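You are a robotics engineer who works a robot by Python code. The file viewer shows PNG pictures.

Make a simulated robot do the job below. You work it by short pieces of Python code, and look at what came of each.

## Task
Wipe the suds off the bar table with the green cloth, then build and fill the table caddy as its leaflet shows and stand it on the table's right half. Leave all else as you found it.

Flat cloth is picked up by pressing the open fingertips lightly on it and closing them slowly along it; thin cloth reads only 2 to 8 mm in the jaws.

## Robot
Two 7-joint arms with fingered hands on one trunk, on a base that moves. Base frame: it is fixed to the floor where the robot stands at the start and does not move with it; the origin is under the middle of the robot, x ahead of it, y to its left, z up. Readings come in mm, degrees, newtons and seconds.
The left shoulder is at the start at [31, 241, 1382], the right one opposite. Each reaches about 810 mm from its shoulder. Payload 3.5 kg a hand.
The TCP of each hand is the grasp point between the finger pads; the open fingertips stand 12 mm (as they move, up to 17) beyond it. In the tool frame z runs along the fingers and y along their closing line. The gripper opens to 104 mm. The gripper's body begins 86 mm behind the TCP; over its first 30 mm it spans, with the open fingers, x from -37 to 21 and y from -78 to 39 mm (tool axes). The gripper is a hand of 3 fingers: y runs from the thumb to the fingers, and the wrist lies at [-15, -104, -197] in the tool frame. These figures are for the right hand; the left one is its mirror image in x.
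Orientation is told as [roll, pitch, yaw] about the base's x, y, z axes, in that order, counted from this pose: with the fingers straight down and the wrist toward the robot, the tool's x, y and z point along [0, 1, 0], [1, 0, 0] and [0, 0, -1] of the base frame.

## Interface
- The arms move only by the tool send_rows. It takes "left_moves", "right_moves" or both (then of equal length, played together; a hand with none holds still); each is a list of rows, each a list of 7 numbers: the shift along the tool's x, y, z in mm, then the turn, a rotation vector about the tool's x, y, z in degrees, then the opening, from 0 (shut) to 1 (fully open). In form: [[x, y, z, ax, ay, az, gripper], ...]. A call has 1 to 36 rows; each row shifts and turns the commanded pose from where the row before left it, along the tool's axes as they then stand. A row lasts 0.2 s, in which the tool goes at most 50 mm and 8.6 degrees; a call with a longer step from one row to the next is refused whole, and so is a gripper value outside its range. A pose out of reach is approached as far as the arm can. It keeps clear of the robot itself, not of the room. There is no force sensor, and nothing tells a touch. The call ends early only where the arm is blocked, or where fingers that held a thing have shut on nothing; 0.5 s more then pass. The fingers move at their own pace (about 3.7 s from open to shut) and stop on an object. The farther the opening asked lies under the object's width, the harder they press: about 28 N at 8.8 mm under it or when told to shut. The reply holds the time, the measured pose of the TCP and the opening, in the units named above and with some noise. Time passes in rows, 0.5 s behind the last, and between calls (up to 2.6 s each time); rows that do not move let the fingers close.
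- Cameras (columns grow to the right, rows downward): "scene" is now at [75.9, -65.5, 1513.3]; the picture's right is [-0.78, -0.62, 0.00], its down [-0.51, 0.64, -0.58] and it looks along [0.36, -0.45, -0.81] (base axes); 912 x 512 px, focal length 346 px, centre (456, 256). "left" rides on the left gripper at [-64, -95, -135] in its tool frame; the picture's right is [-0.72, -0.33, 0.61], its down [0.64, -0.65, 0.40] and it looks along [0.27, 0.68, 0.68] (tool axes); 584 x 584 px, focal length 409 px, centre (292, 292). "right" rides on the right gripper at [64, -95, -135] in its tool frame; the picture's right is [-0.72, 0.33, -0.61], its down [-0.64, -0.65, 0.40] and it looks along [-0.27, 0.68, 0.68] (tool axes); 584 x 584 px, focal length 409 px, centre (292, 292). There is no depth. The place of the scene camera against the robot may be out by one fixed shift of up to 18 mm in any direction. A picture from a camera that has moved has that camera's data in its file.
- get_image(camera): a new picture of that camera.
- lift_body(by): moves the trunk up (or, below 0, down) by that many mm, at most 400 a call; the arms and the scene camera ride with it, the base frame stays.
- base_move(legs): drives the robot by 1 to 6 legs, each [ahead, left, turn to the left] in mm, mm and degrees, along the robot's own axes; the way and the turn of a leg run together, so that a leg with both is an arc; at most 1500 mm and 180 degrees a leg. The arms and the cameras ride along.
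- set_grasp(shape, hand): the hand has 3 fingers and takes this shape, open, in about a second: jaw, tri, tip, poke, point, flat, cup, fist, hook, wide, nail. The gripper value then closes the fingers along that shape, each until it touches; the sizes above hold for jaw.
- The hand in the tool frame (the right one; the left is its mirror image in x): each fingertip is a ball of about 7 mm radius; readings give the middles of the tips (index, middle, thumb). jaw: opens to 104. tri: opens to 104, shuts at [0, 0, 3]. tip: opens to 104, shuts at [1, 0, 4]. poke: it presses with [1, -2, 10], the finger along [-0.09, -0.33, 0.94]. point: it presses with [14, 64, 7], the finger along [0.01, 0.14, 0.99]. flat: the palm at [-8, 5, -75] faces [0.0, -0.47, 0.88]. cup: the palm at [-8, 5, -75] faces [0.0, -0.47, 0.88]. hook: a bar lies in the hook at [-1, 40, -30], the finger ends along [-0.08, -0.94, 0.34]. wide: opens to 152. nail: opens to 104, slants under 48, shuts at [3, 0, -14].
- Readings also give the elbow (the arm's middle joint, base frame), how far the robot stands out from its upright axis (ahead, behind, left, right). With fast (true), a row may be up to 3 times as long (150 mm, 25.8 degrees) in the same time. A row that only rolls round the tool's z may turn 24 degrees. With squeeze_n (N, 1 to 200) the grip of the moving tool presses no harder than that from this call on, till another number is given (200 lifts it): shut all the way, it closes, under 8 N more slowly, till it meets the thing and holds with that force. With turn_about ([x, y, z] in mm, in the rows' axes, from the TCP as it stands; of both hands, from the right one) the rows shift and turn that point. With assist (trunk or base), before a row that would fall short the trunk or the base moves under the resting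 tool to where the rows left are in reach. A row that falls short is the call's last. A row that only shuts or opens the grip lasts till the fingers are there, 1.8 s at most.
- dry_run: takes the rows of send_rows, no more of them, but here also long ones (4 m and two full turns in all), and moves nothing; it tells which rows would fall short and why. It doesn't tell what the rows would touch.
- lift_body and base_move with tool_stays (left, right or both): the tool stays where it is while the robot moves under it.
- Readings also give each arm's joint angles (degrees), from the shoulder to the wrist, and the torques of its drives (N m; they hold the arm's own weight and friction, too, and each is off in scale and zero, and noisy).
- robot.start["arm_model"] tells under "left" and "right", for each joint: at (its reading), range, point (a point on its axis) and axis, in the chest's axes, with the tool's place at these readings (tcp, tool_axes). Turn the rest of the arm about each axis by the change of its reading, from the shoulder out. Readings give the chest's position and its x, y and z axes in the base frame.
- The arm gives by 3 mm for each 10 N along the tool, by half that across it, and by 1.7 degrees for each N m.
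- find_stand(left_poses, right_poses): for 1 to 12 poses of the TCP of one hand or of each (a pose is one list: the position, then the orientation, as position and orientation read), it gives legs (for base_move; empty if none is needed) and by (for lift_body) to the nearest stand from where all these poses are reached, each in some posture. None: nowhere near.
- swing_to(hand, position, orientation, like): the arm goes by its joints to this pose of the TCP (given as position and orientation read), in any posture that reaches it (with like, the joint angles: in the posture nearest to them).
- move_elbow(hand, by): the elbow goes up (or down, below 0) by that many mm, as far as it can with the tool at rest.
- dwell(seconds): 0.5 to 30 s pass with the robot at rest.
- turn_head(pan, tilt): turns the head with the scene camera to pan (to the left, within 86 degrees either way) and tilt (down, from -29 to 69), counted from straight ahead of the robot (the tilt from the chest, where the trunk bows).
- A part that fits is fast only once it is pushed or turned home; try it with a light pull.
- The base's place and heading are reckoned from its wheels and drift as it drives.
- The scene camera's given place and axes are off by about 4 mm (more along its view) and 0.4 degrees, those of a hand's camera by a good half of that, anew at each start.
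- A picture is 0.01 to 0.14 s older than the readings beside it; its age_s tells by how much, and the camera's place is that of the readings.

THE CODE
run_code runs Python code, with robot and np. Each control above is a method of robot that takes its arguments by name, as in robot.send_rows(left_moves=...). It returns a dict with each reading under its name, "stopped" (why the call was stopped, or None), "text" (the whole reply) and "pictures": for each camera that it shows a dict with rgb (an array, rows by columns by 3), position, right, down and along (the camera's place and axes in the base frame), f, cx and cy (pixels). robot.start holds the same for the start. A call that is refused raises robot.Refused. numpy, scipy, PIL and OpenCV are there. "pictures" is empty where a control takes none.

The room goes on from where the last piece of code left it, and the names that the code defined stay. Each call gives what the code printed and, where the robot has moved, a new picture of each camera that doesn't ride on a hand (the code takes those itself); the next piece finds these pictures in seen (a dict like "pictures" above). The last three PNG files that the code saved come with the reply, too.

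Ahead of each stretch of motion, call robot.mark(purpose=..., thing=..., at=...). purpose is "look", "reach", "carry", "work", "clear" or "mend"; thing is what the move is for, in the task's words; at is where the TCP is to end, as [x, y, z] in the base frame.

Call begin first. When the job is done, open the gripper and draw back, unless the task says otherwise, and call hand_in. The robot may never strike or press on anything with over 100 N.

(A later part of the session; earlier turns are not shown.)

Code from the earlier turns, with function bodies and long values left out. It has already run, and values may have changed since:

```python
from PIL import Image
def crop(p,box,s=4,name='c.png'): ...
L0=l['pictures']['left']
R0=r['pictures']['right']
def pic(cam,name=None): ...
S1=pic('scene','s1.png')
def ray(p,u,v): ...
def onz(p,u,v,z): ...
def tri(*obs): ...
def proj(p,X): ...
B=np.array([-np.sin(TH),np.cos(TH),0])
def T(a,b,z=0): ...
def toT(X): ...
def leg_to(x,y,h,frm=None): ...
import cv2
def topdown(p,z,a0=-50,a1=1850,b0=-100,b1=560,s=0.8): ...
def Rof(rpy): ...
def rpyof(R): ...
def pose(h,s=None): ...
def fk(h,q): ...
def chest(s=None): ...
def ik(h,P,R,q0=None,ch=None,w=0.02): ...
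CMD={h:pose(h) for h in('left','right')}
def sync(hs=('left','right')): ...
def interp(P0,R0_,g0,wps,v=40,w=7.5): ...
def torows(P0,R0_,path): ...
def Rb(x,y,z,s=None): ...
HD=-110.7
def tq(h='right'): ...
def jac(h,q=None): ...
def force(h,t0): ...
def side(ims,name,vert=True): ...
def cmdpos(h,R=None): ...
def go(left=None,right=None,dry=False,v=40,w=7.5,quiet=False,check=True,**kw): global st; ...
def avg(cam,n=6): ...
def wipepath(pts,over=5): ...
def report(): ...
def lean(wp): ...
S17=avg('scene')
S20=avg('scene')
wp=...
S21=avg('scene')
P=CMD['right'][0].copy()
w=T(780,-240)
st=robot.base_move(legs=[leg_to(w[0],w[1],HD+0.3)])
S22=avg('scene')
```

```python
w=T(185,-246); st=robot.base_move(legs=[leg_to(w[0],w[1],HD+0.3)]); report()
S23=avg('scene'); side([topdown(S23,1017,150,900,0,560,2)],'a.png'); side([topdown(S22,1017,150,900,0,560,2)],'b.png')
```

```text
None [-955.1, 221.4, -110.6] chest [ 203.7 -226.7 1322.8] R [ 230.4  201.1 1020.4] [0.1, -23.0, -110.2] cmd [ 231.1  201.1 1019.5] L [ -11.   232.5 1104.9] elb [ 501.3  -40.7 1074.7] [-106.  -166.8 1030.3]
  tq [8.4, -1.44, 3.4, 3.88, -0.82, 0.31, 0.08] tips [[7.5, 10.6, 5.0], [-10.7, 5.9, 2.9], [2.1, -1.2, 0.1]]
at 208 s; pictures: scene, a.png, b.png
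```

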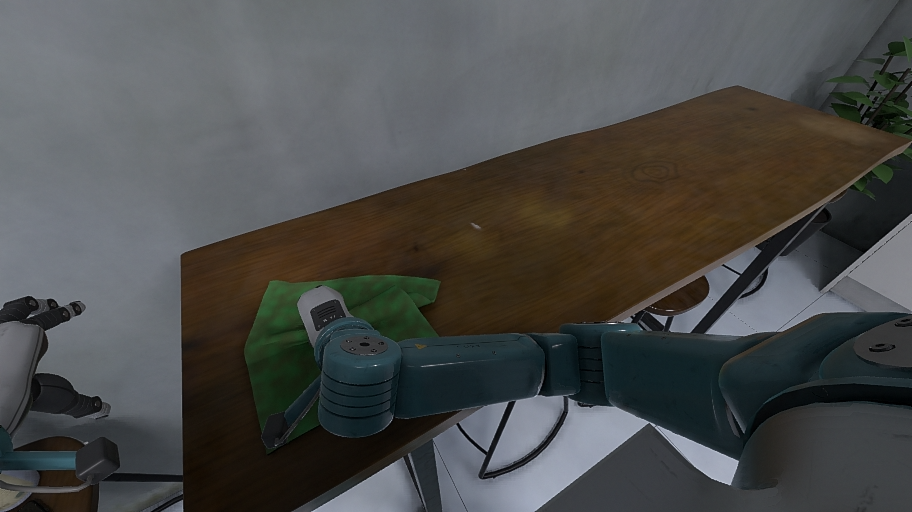

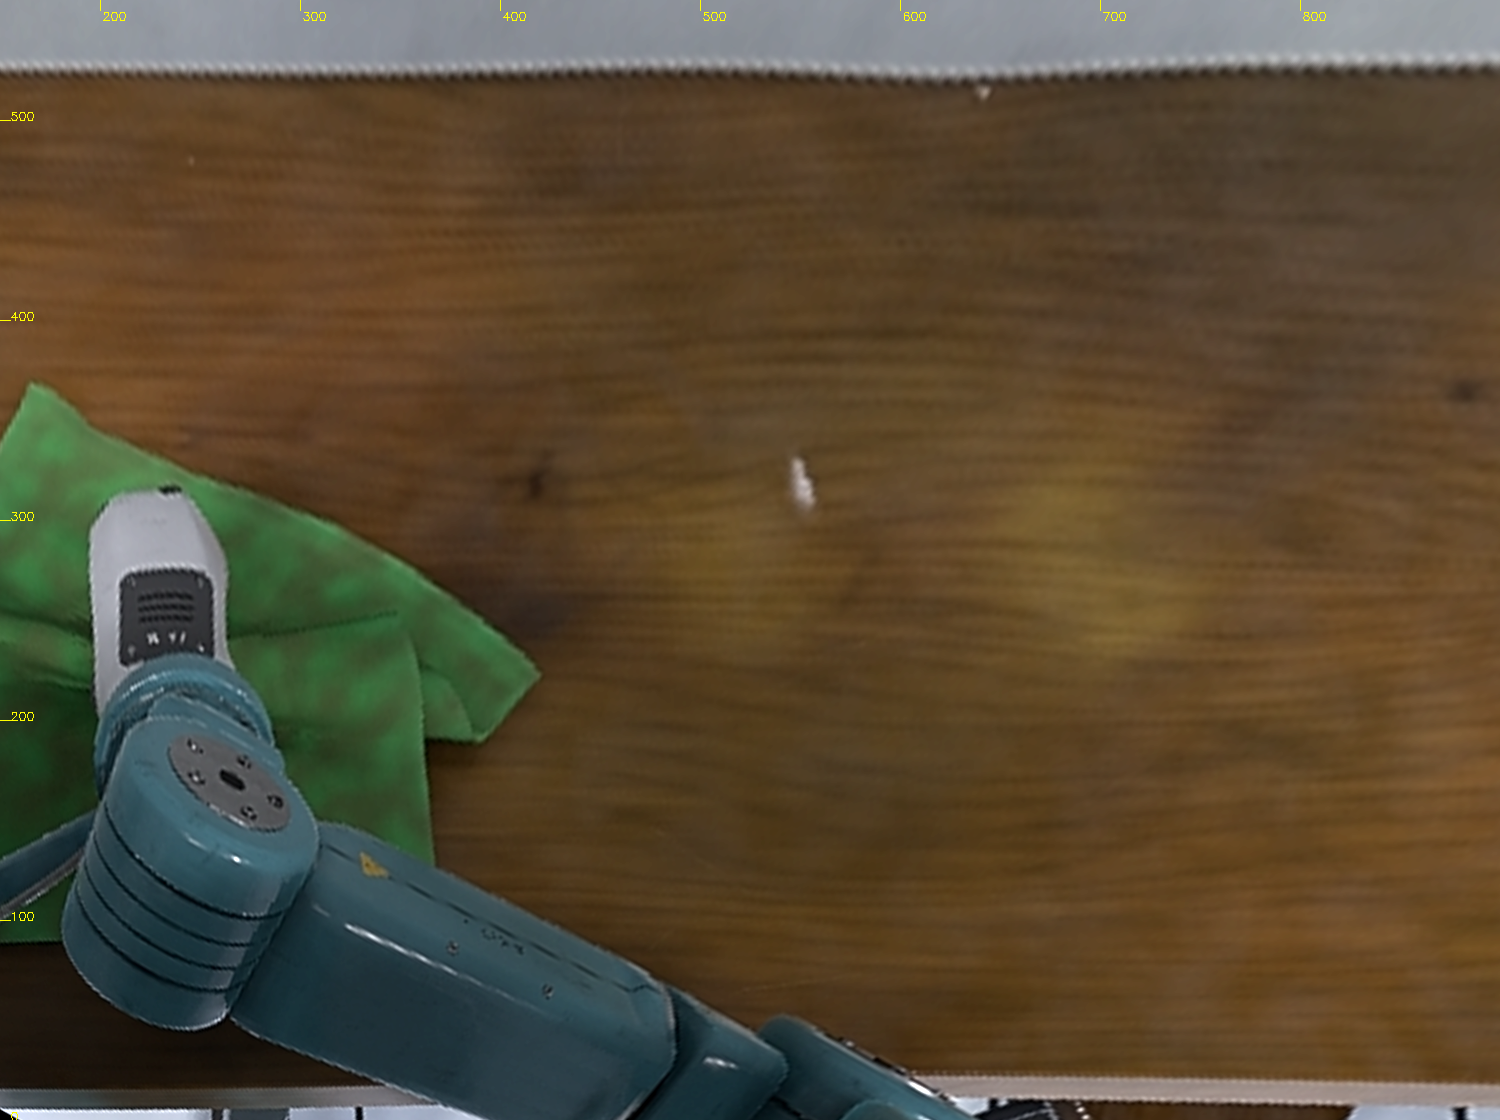

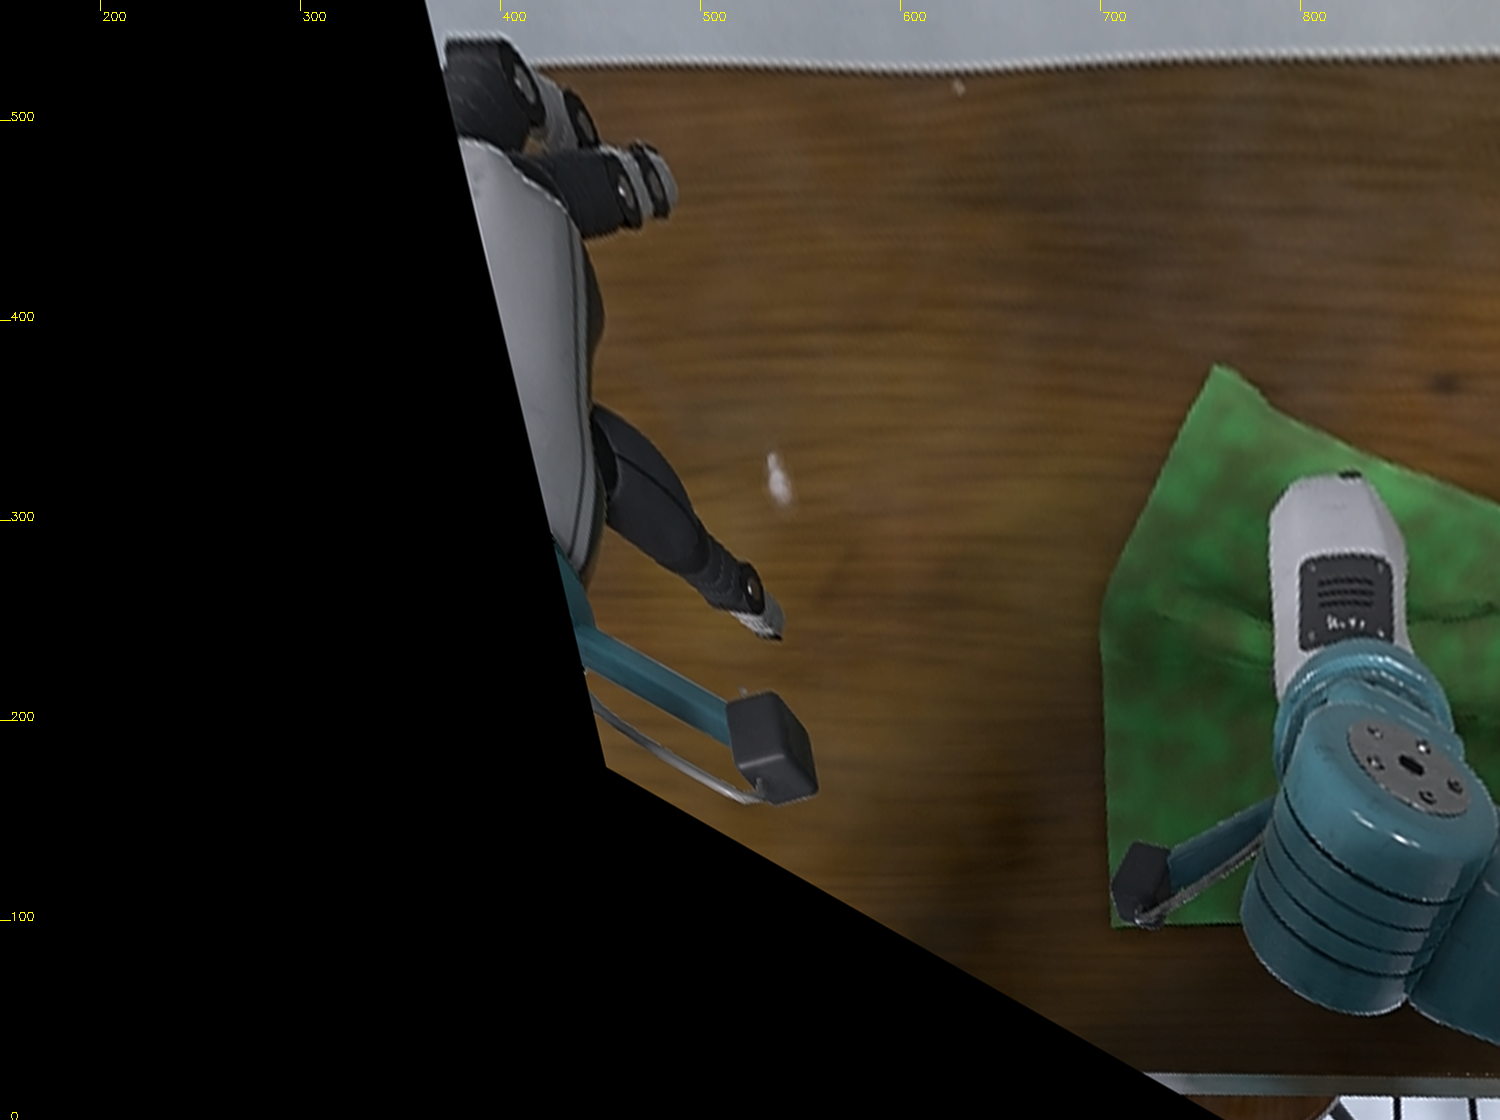

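```python
CMD['right']=(cmdpos('right'),pose('right')[1]); sync(['left'])
robot.mark(purpose='work',thing='wipe the suds off the bar table',at=T(565,280,1011).tolist())
P=CMD['right'][0].copy()+B*30; P[2]=1005
wp=lean([(P,None,0)]+wipepath([(240,455),(244,482),(275,486),(615,508),(655,507),(549,345),(551,318),(557,285)],over=5))
if go(right=wp,v=22,dry=True): go(right=wp,v=22); tq(); print(toT(st['right_elbow']))
S24=avg('scene'); side([topdown(S24,1017,0,750,0,560,2)],'a.png')
```

```text
47 rows (step 2 ) ['right hand would fall short: row 17 (row 17: the arm is stretched; short by 5.0 mm and 0.0 degrees; another posture of the arm reaches the last pose; with assist the robot looks for a place from which the rows are in reach)']
at 208 s; pictures: scene, a.png
```

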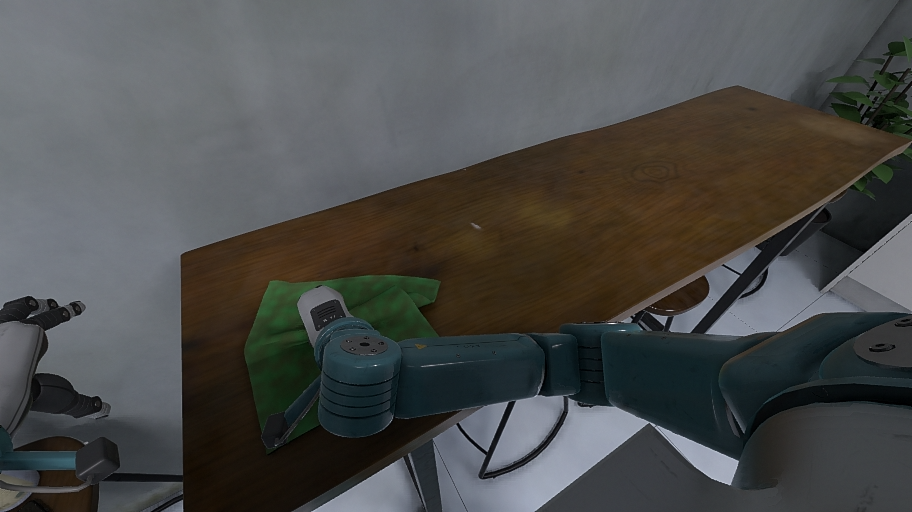

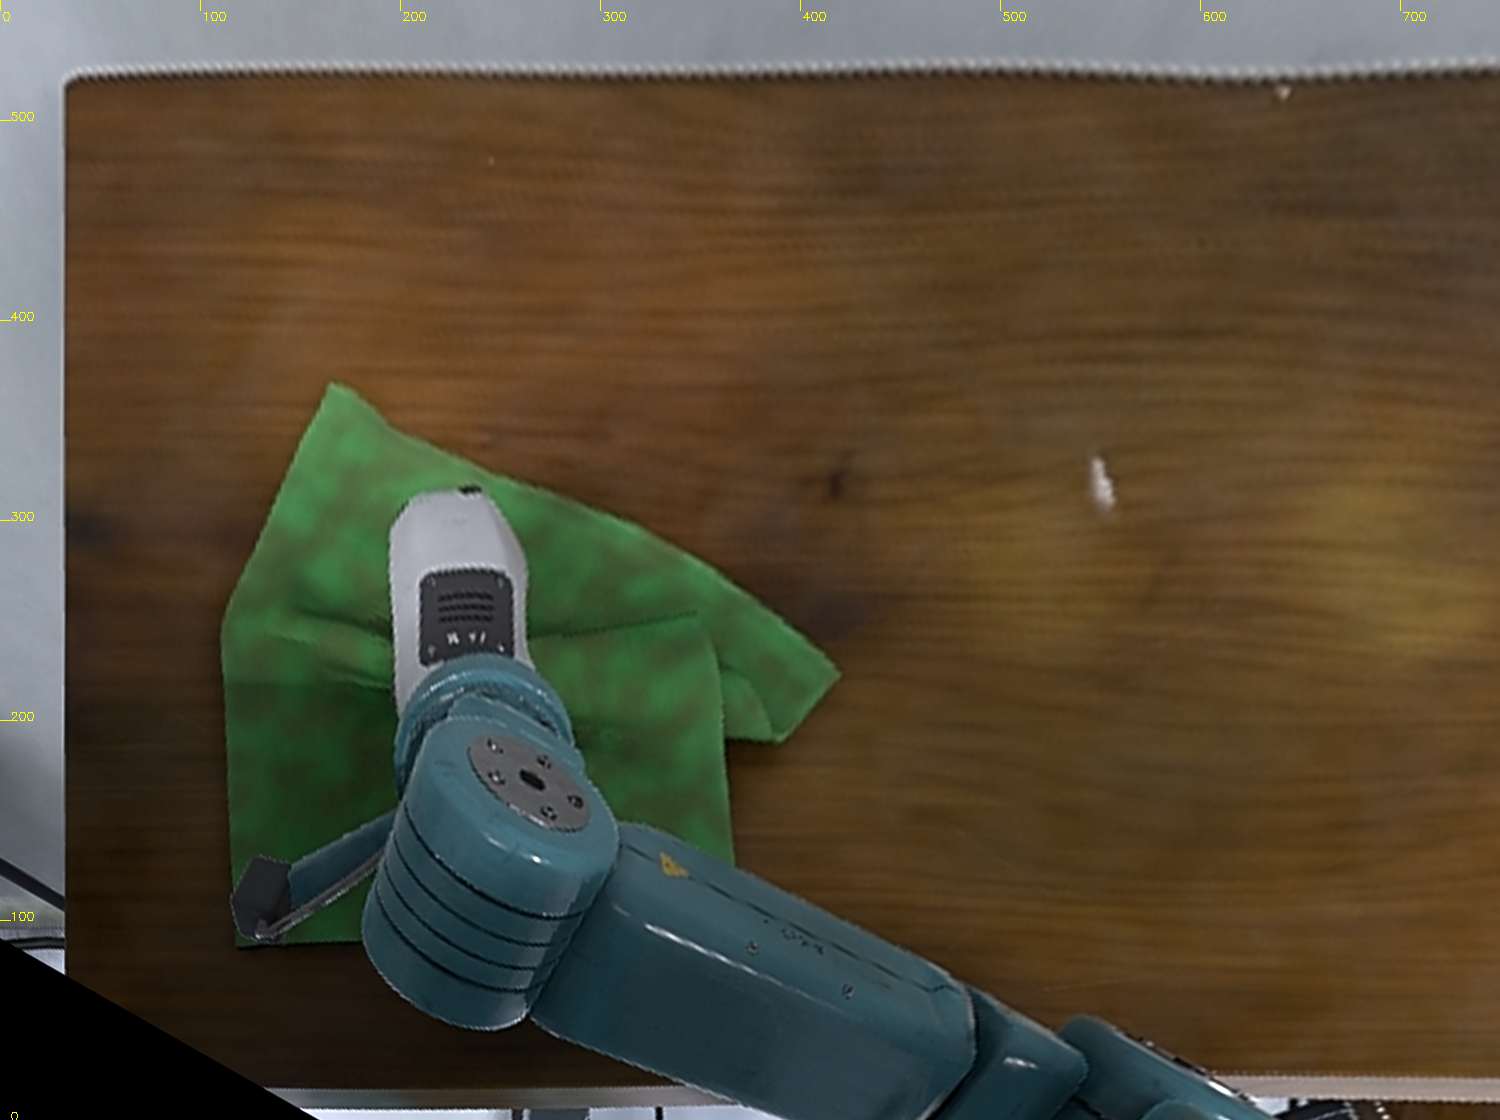

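```python
st=robot.base_move(legs=[[10,-28,0]]); report()
CMD['right']=(cmdpos('right'),pose('right')[1]); sync(['left'])
P=CMD['right'][0].copy()+B*30; P[2]=1005
wp=lean([(P,None,0)]+wipepath([(240,455),(244,482),(275,486),(615,508),(655,507),(549,345),(551,318),(557,285)],over=5))
if go(right=wp,v=22,dry=True): go(right=wp,v=22); tq(); print(toT(st['right_elbow']))
S24=avg('scene'); side([topdown(S24,1017,0,750,0,560,2)],'a.png'); pic('right','r.png');
```

```text
None [-981.6, 219.5, -110.4] chest [ 232.2 -216.3 1323.5] R [ 257.7  211.9 1019.2] [0.1, -23.0, -110.2] cmd [ 258.3  211.4 1019.5] L [  17.5  242.4 1105. ] elb [ 533.   -31.4 1075.6] [ -80.8 -156.6 1031.2]
  tq [8.46, -1.58, 3.42, 3.65, -0.81, 0.3, 0.05] tips [[7.5, 10.6, 5.0], [-10.7, 5.9, 2.9], [2.1, -1.2, 0.1]]
47 rows (step 2 ) ['every row is in reach']
right pos [-1476.7  -142.   1010.7] err [-2.  -2.   5.7] rpy [0.2, -23.6, -110.7] gap 1.7 q [34.4, 69.0, -55.8, 114.6, 4.5, -43.0, 75.4]
  tq [4.2, 7.61, 1.94, 1.3, 0.54, -0.25, -0.09] tips [[7.5, 10.6, 5.0], [-10.7, 5.9, 2.9], [2.1, -1.2, 0.1]]
[ 744.5 -112.7 1218.5]
at 220 s; pictures: scene, a.png, r.png
```

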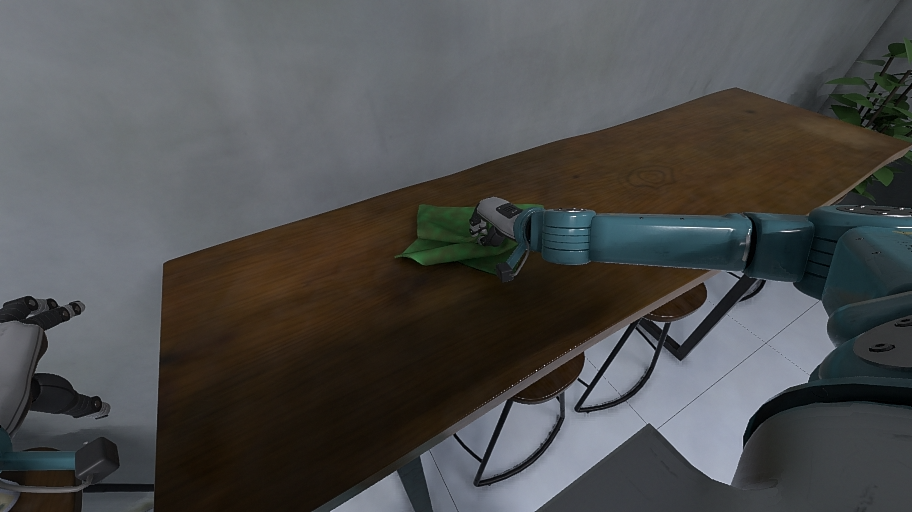

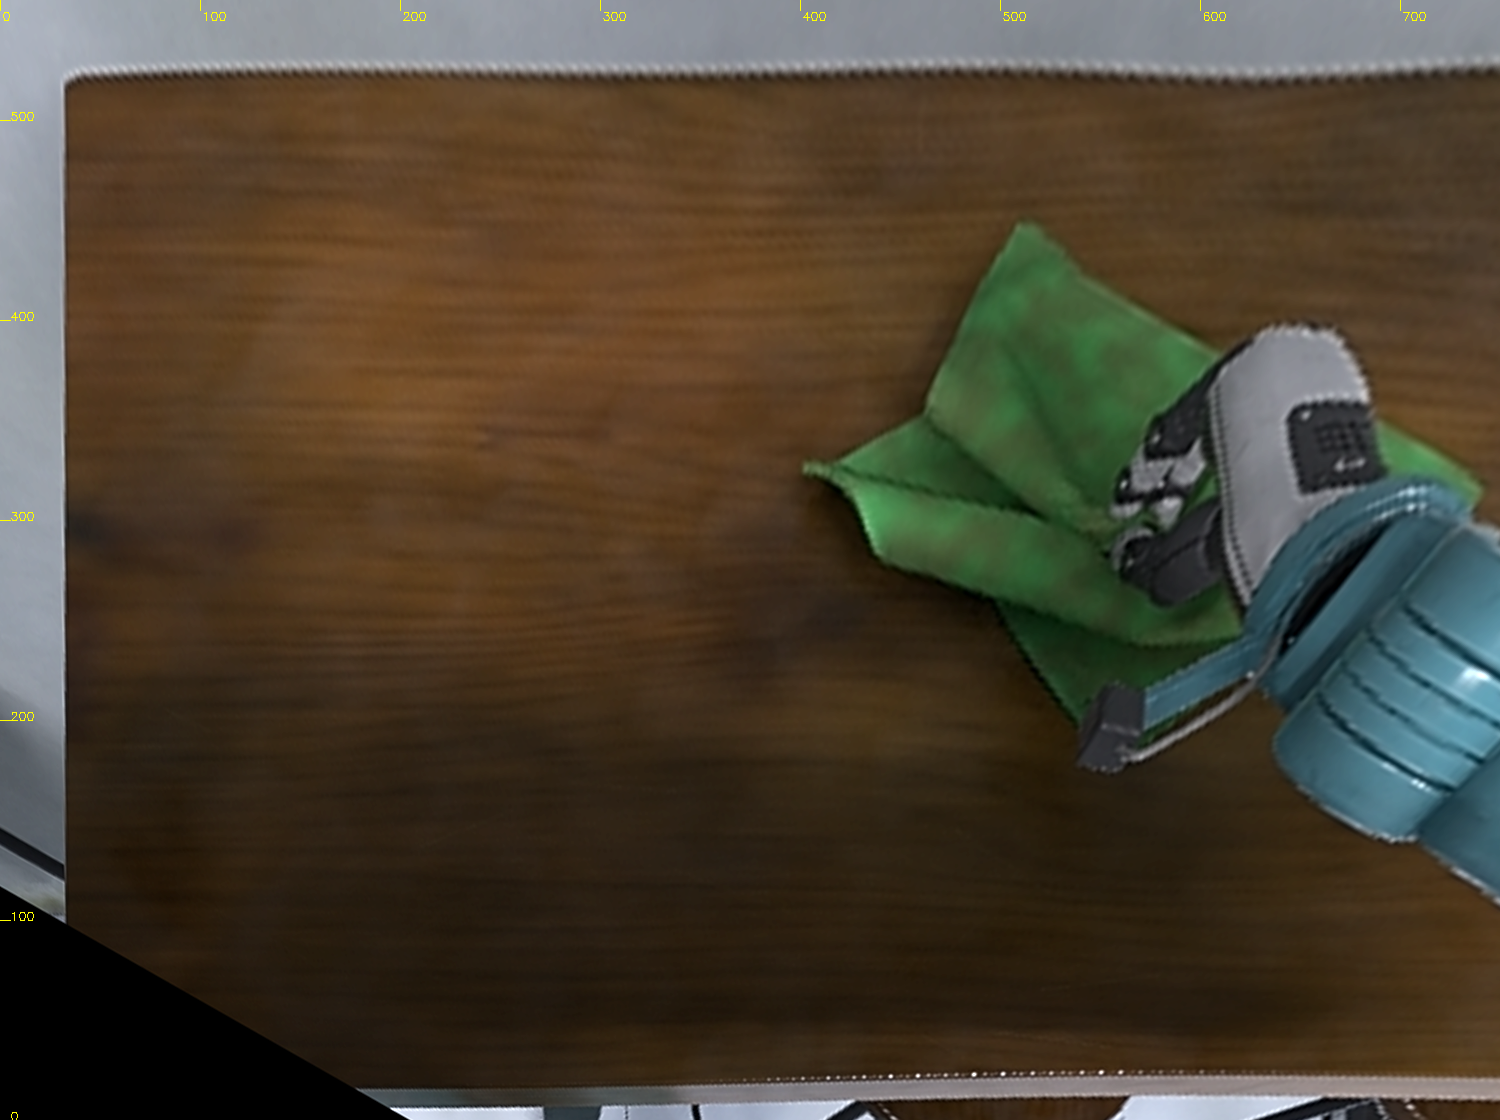

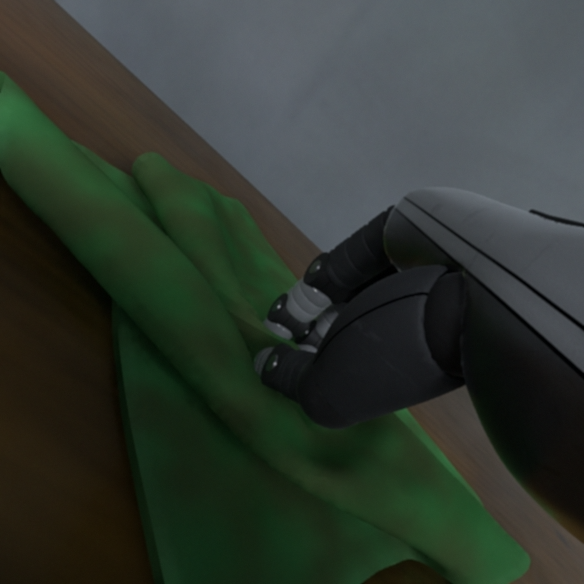

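```python
robot.mark(purpose='carry',thing='green cloth',at=T(203,122,1014).tolist())
wp=[(T(520,265,1017),None,0),(T(203,122,1015),Rof([0,-3,HD+22]),0)]
if go(right=wp,v=30,dry=True): go(right=wp,v=30); tq(); print(toT(st['right_elbow']))
S25=avg('scene'); side([topdown(S25,1017,0,750,-60,560,2)],'a.png'); pic('right','r.png'); pic('left','l.png');
```

```text
14 rows (step 1 ) ['every row is in reach']
right pos [-1083.3  -124.4  1015.1] err [-0.3 -0.   0.1] rpy [-0.2, -3.1, -88.4] gap 1.8 q [46.7, 15.2, -73.8, 124.1, 13.1, -97.2, 61.3]
  tq [8.49, -1.36, 4.0, 3.11, -0.46, 0.37, 0.03] tips [[7.5, 10.6, 5.0], [-9.8, 5.9, 1.7], [2.1, -1.2, 0.1]]
[ 521.6   14.7 1111.9]
at 223 s; pictures: scene, a.png, r.png, l.png
```

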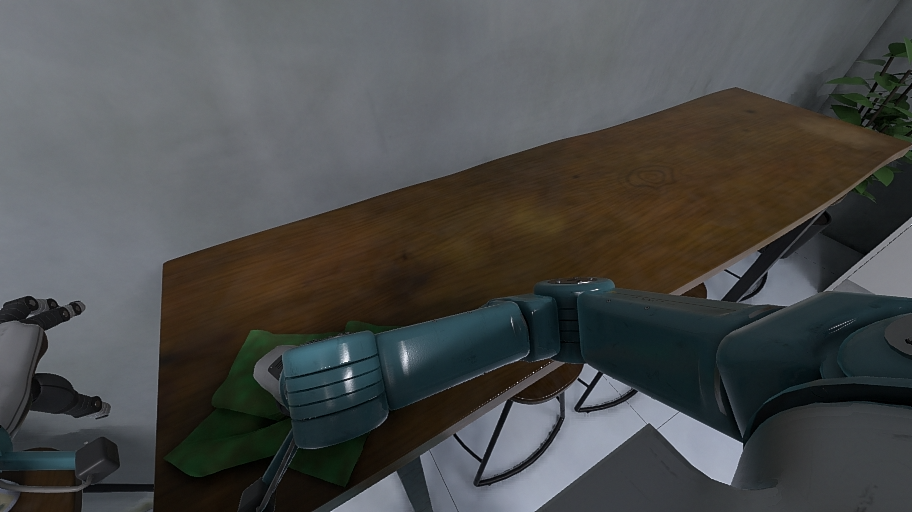

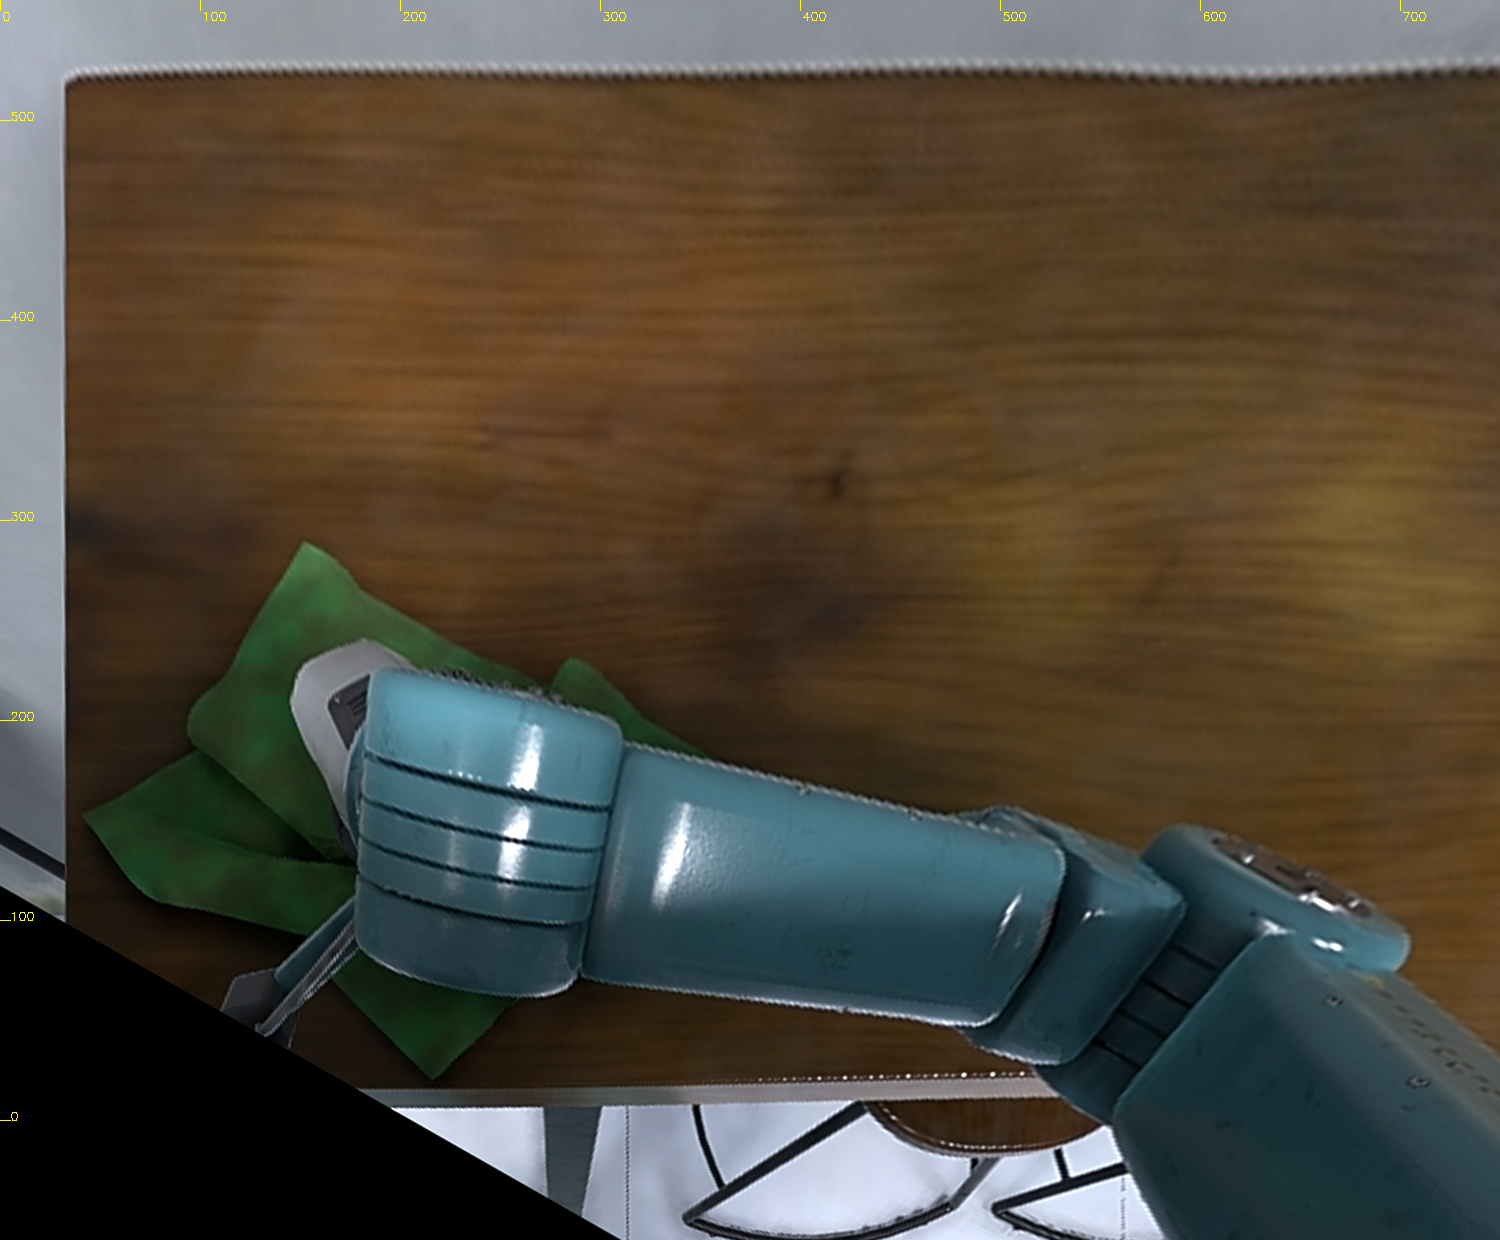

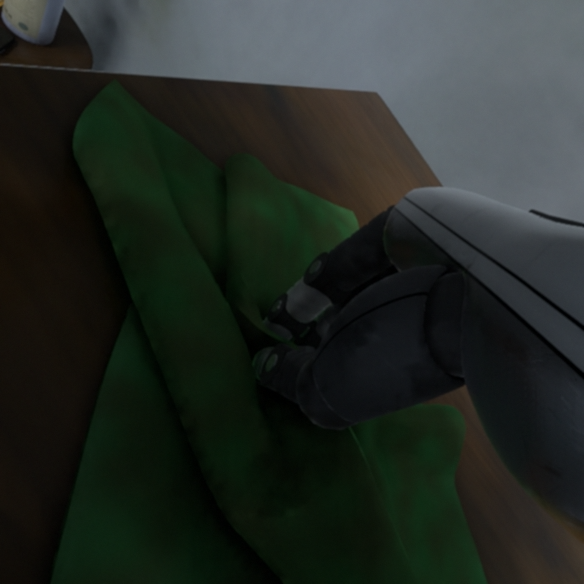

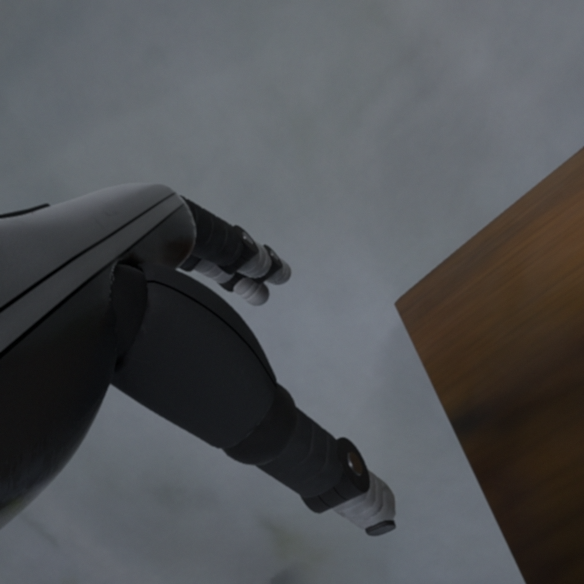

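```python
robot.mark(purpose='carry',thing='green cloth',at=T(207,125,1013).tolist())
wp=[(T(215,128,1016),Rof([0,0,HD-10]),0),(T(215,128,1011.5),None,0)]+[(None,None,g) for g in np.linspace(0.06,0.85,15)]+[(T(207,125,1011.5),Rof([0,0,HD+20]),0.85)]
if go(right=wp,v=30,dry=True): go(right=wp,v=30,w=6); tq(); print(toT(st['right_elbow']))
S26=avg('scene'); pic('right','r.png');
```

```text
25 rows (step 1 ) ['every row is in reach']
right pos [-1089.1  -124.9  1012.9] err [-1.3  0.9  1.4] rpy [-0.4, 0.1, -90.6] gap 74.7 q [63.8, 17.5, -87.3, 121.9, 26.3, -92.4, 77.8]
  tq [8.38, -0.27, 3.2, 2.16, -0.1, 0.16, -0.01] tips [[5.6, 42.8, 3.8], [-10.5, 44.2, 3.6], [0.5, -42.7, 3.0]]
[ 533.3   65.  1178.4]
at 230 s; pictures: scene, r.png
```

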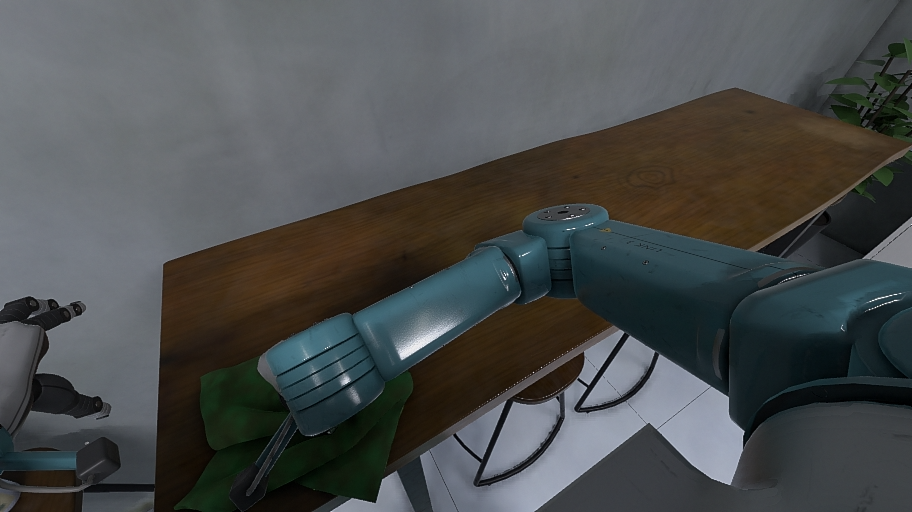

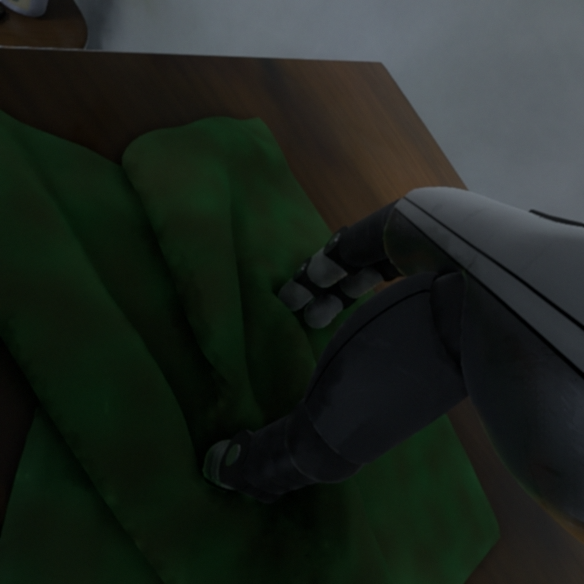

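```python
robot.mark(purpose='clear',thing='green cloth',at=T(470,215,1110).tolist())
wp=[(T(215,140,1070),Rof([0,-5,HD+18]),0.8),(T(470,225,1110),Rof([0,-30,HD]),0.6)]
if go(right=wp,v=30,dry=True): go(right=wp,v=30,w=6); tq(); print(toT(st['right_elbow']))
S27=avg('scene'); side([topdown(S27,1017,0,750,-60,560,2)],'a.png');pic('right','r.png');
```

```text
13 rows (step 1 ) ['every row is in reach']
right pos [-1370.8  -126.2  1109.4] err [-1.6  0.1 -0.6] rpy [-0.4, -30.0, -110.3] gap 62.5 q [62.4, 68.7, -80.2, 140.5, 1.4, -72.0, 85.8]
  tq [7.3, 3.33, 4.79, 1.57, -0.89, -0.03, 0.07] tips [[6.6, 37.6, 4.2], [-10.2, 38.5, 3.7], [0.2, -39.4, 2.3]]
[ 743.7  -77.6 1255.5]
at 233 s; pictures: scene, a.png, r.png
```

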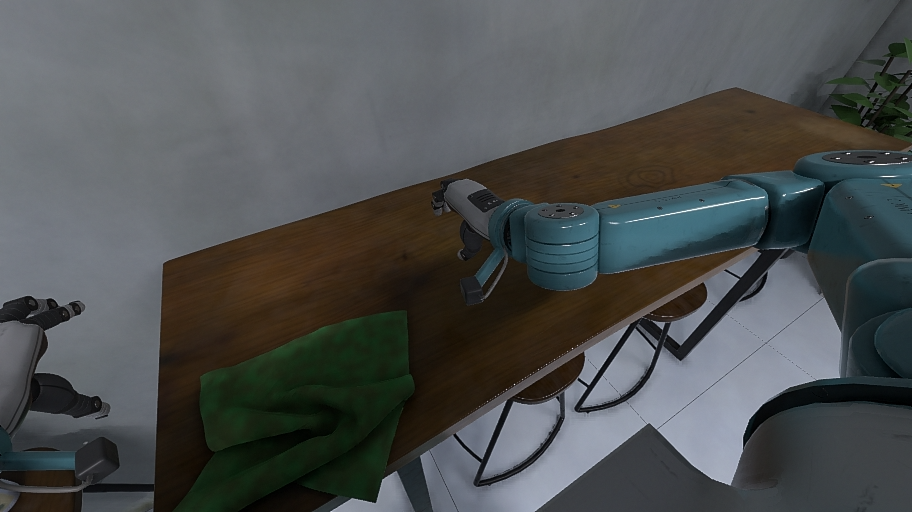

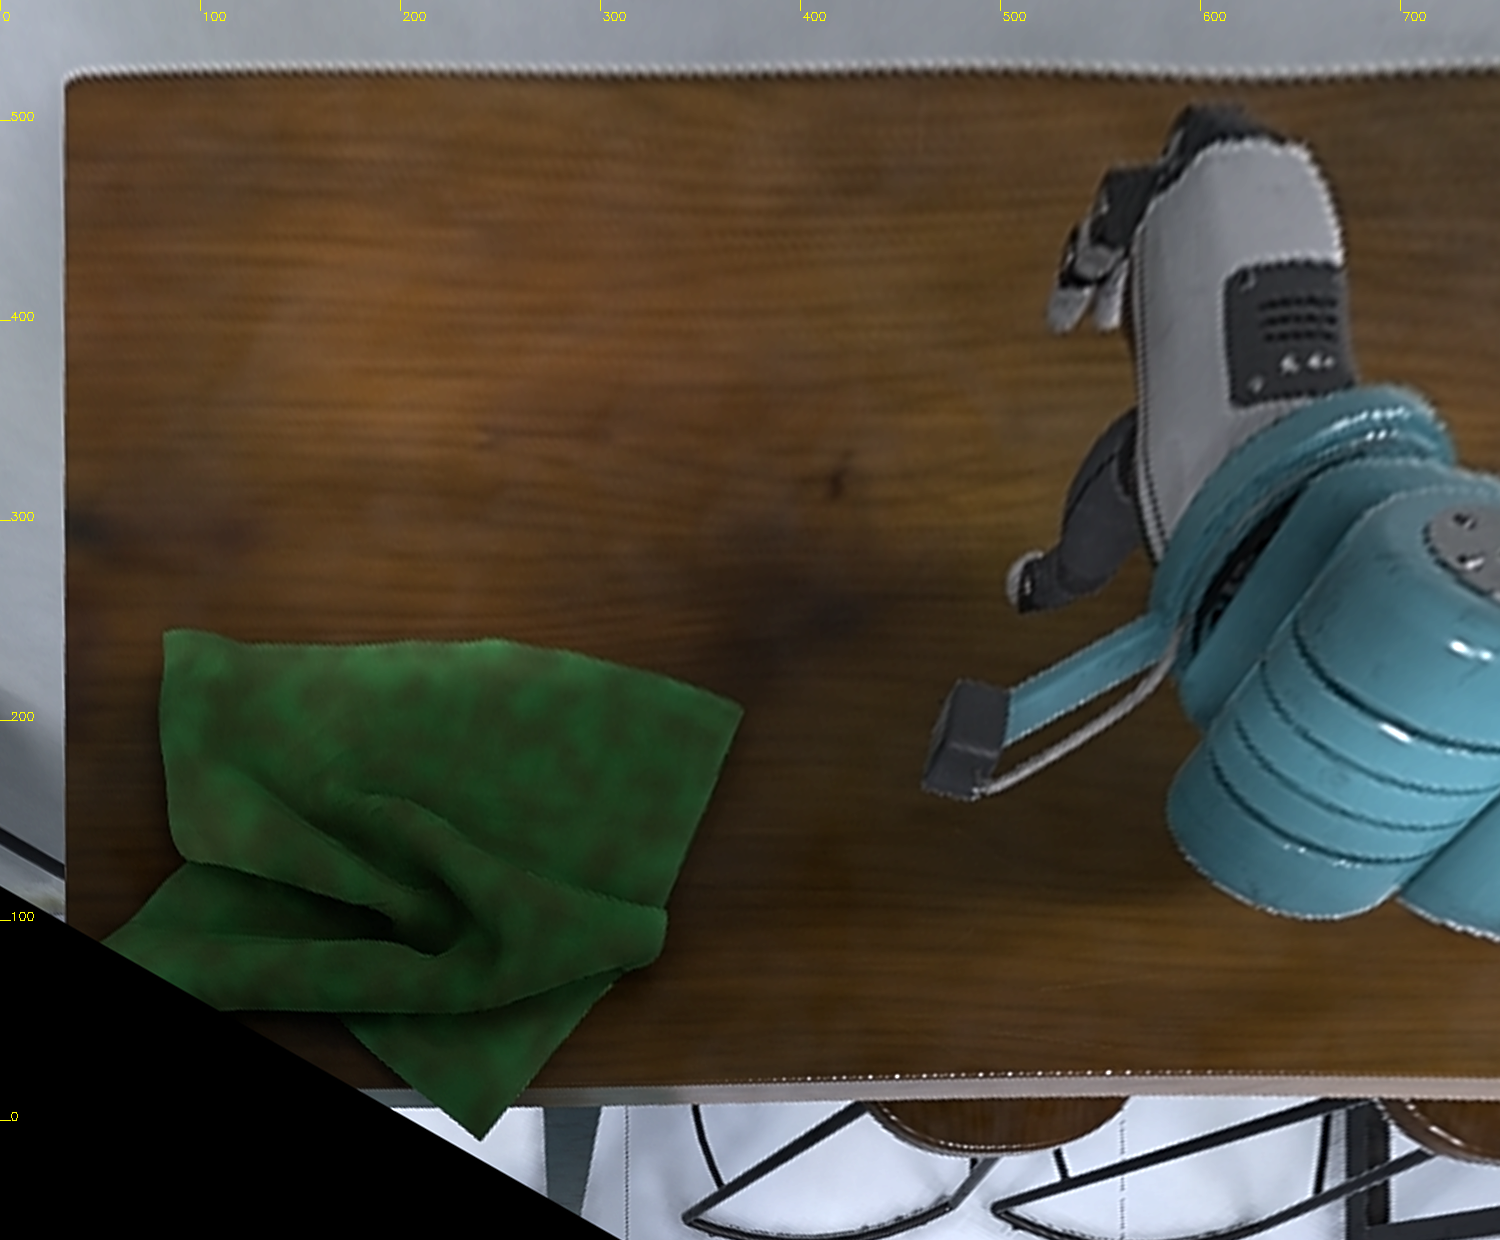

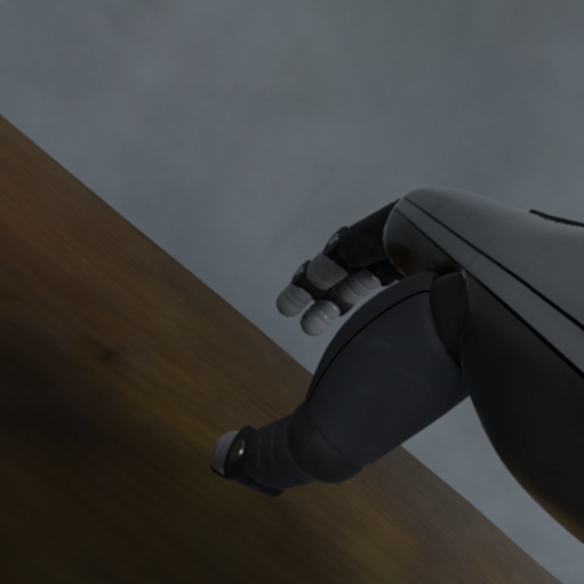

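```python
def gcrop(p,box,s=5,name='c.png',gain=1.3,step=10,pts=None,lines=None,gamma=1.0):
    x0,y0,x1,y1=[int(x) for x in box]
    im=Image.fromarray(np.asarray(p['rgb']).astype('uint8')).crop((x0,y0,x1,y1))
    im=np.array(im.resize((int(im.width*s),int(im.height*s)),Image.BICUBIC)).astype(float)
    im=np.clip(255*(im*gain/255)**gamma,0,255).astype('uint8').copy()
    for x in range(-(-x0//step)*step,x1,step):
        X=int((x-x0)*s); cv2.line(im,(X,0),(X,6),(255,255,0),1)
        if x%(2*step)==0: cv2.putText(im,str(x),(X-12,18),0,0.4,(255,255,0))
    for y in range(-(-y0//step)*step,y1,step):
        Y=int((y-y0)*s); cv2.line(im,(0,Y),(6,Y),(255,255,0),1)
        if y%(2*step)==0: cv2.putText(im,str(y),(8,Y+4),0,0.4,(255,255,0))
    f=lambda X: tuple(int(round(c*16)) for c in (proj(p,X)-[x0,y0])*s-0.5)
    for X in (pts if pts is not None else []): cv2.circle(im,f(X),48,(255,0,255),1,cv2.LINE_AA,4)
    for L in (lines or []):
        for X,Y in zip(L[:-1],L[1:]): cv2.line(im,f(X),f(Y),(0,255,255),1,cv2.LINE_AA,4)
    if name: Image.fromarray(im).save(name)
    return im
gcrop(L0,(320,0,570,250),5,'a.png'); gcrop(R0,(40,0,340,320),4,'b.png'); gcrop(S1,(540,320,670,450),9,'c.png');
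```

```text
at 233 s; pictures: a.png, b.png, c.png
```

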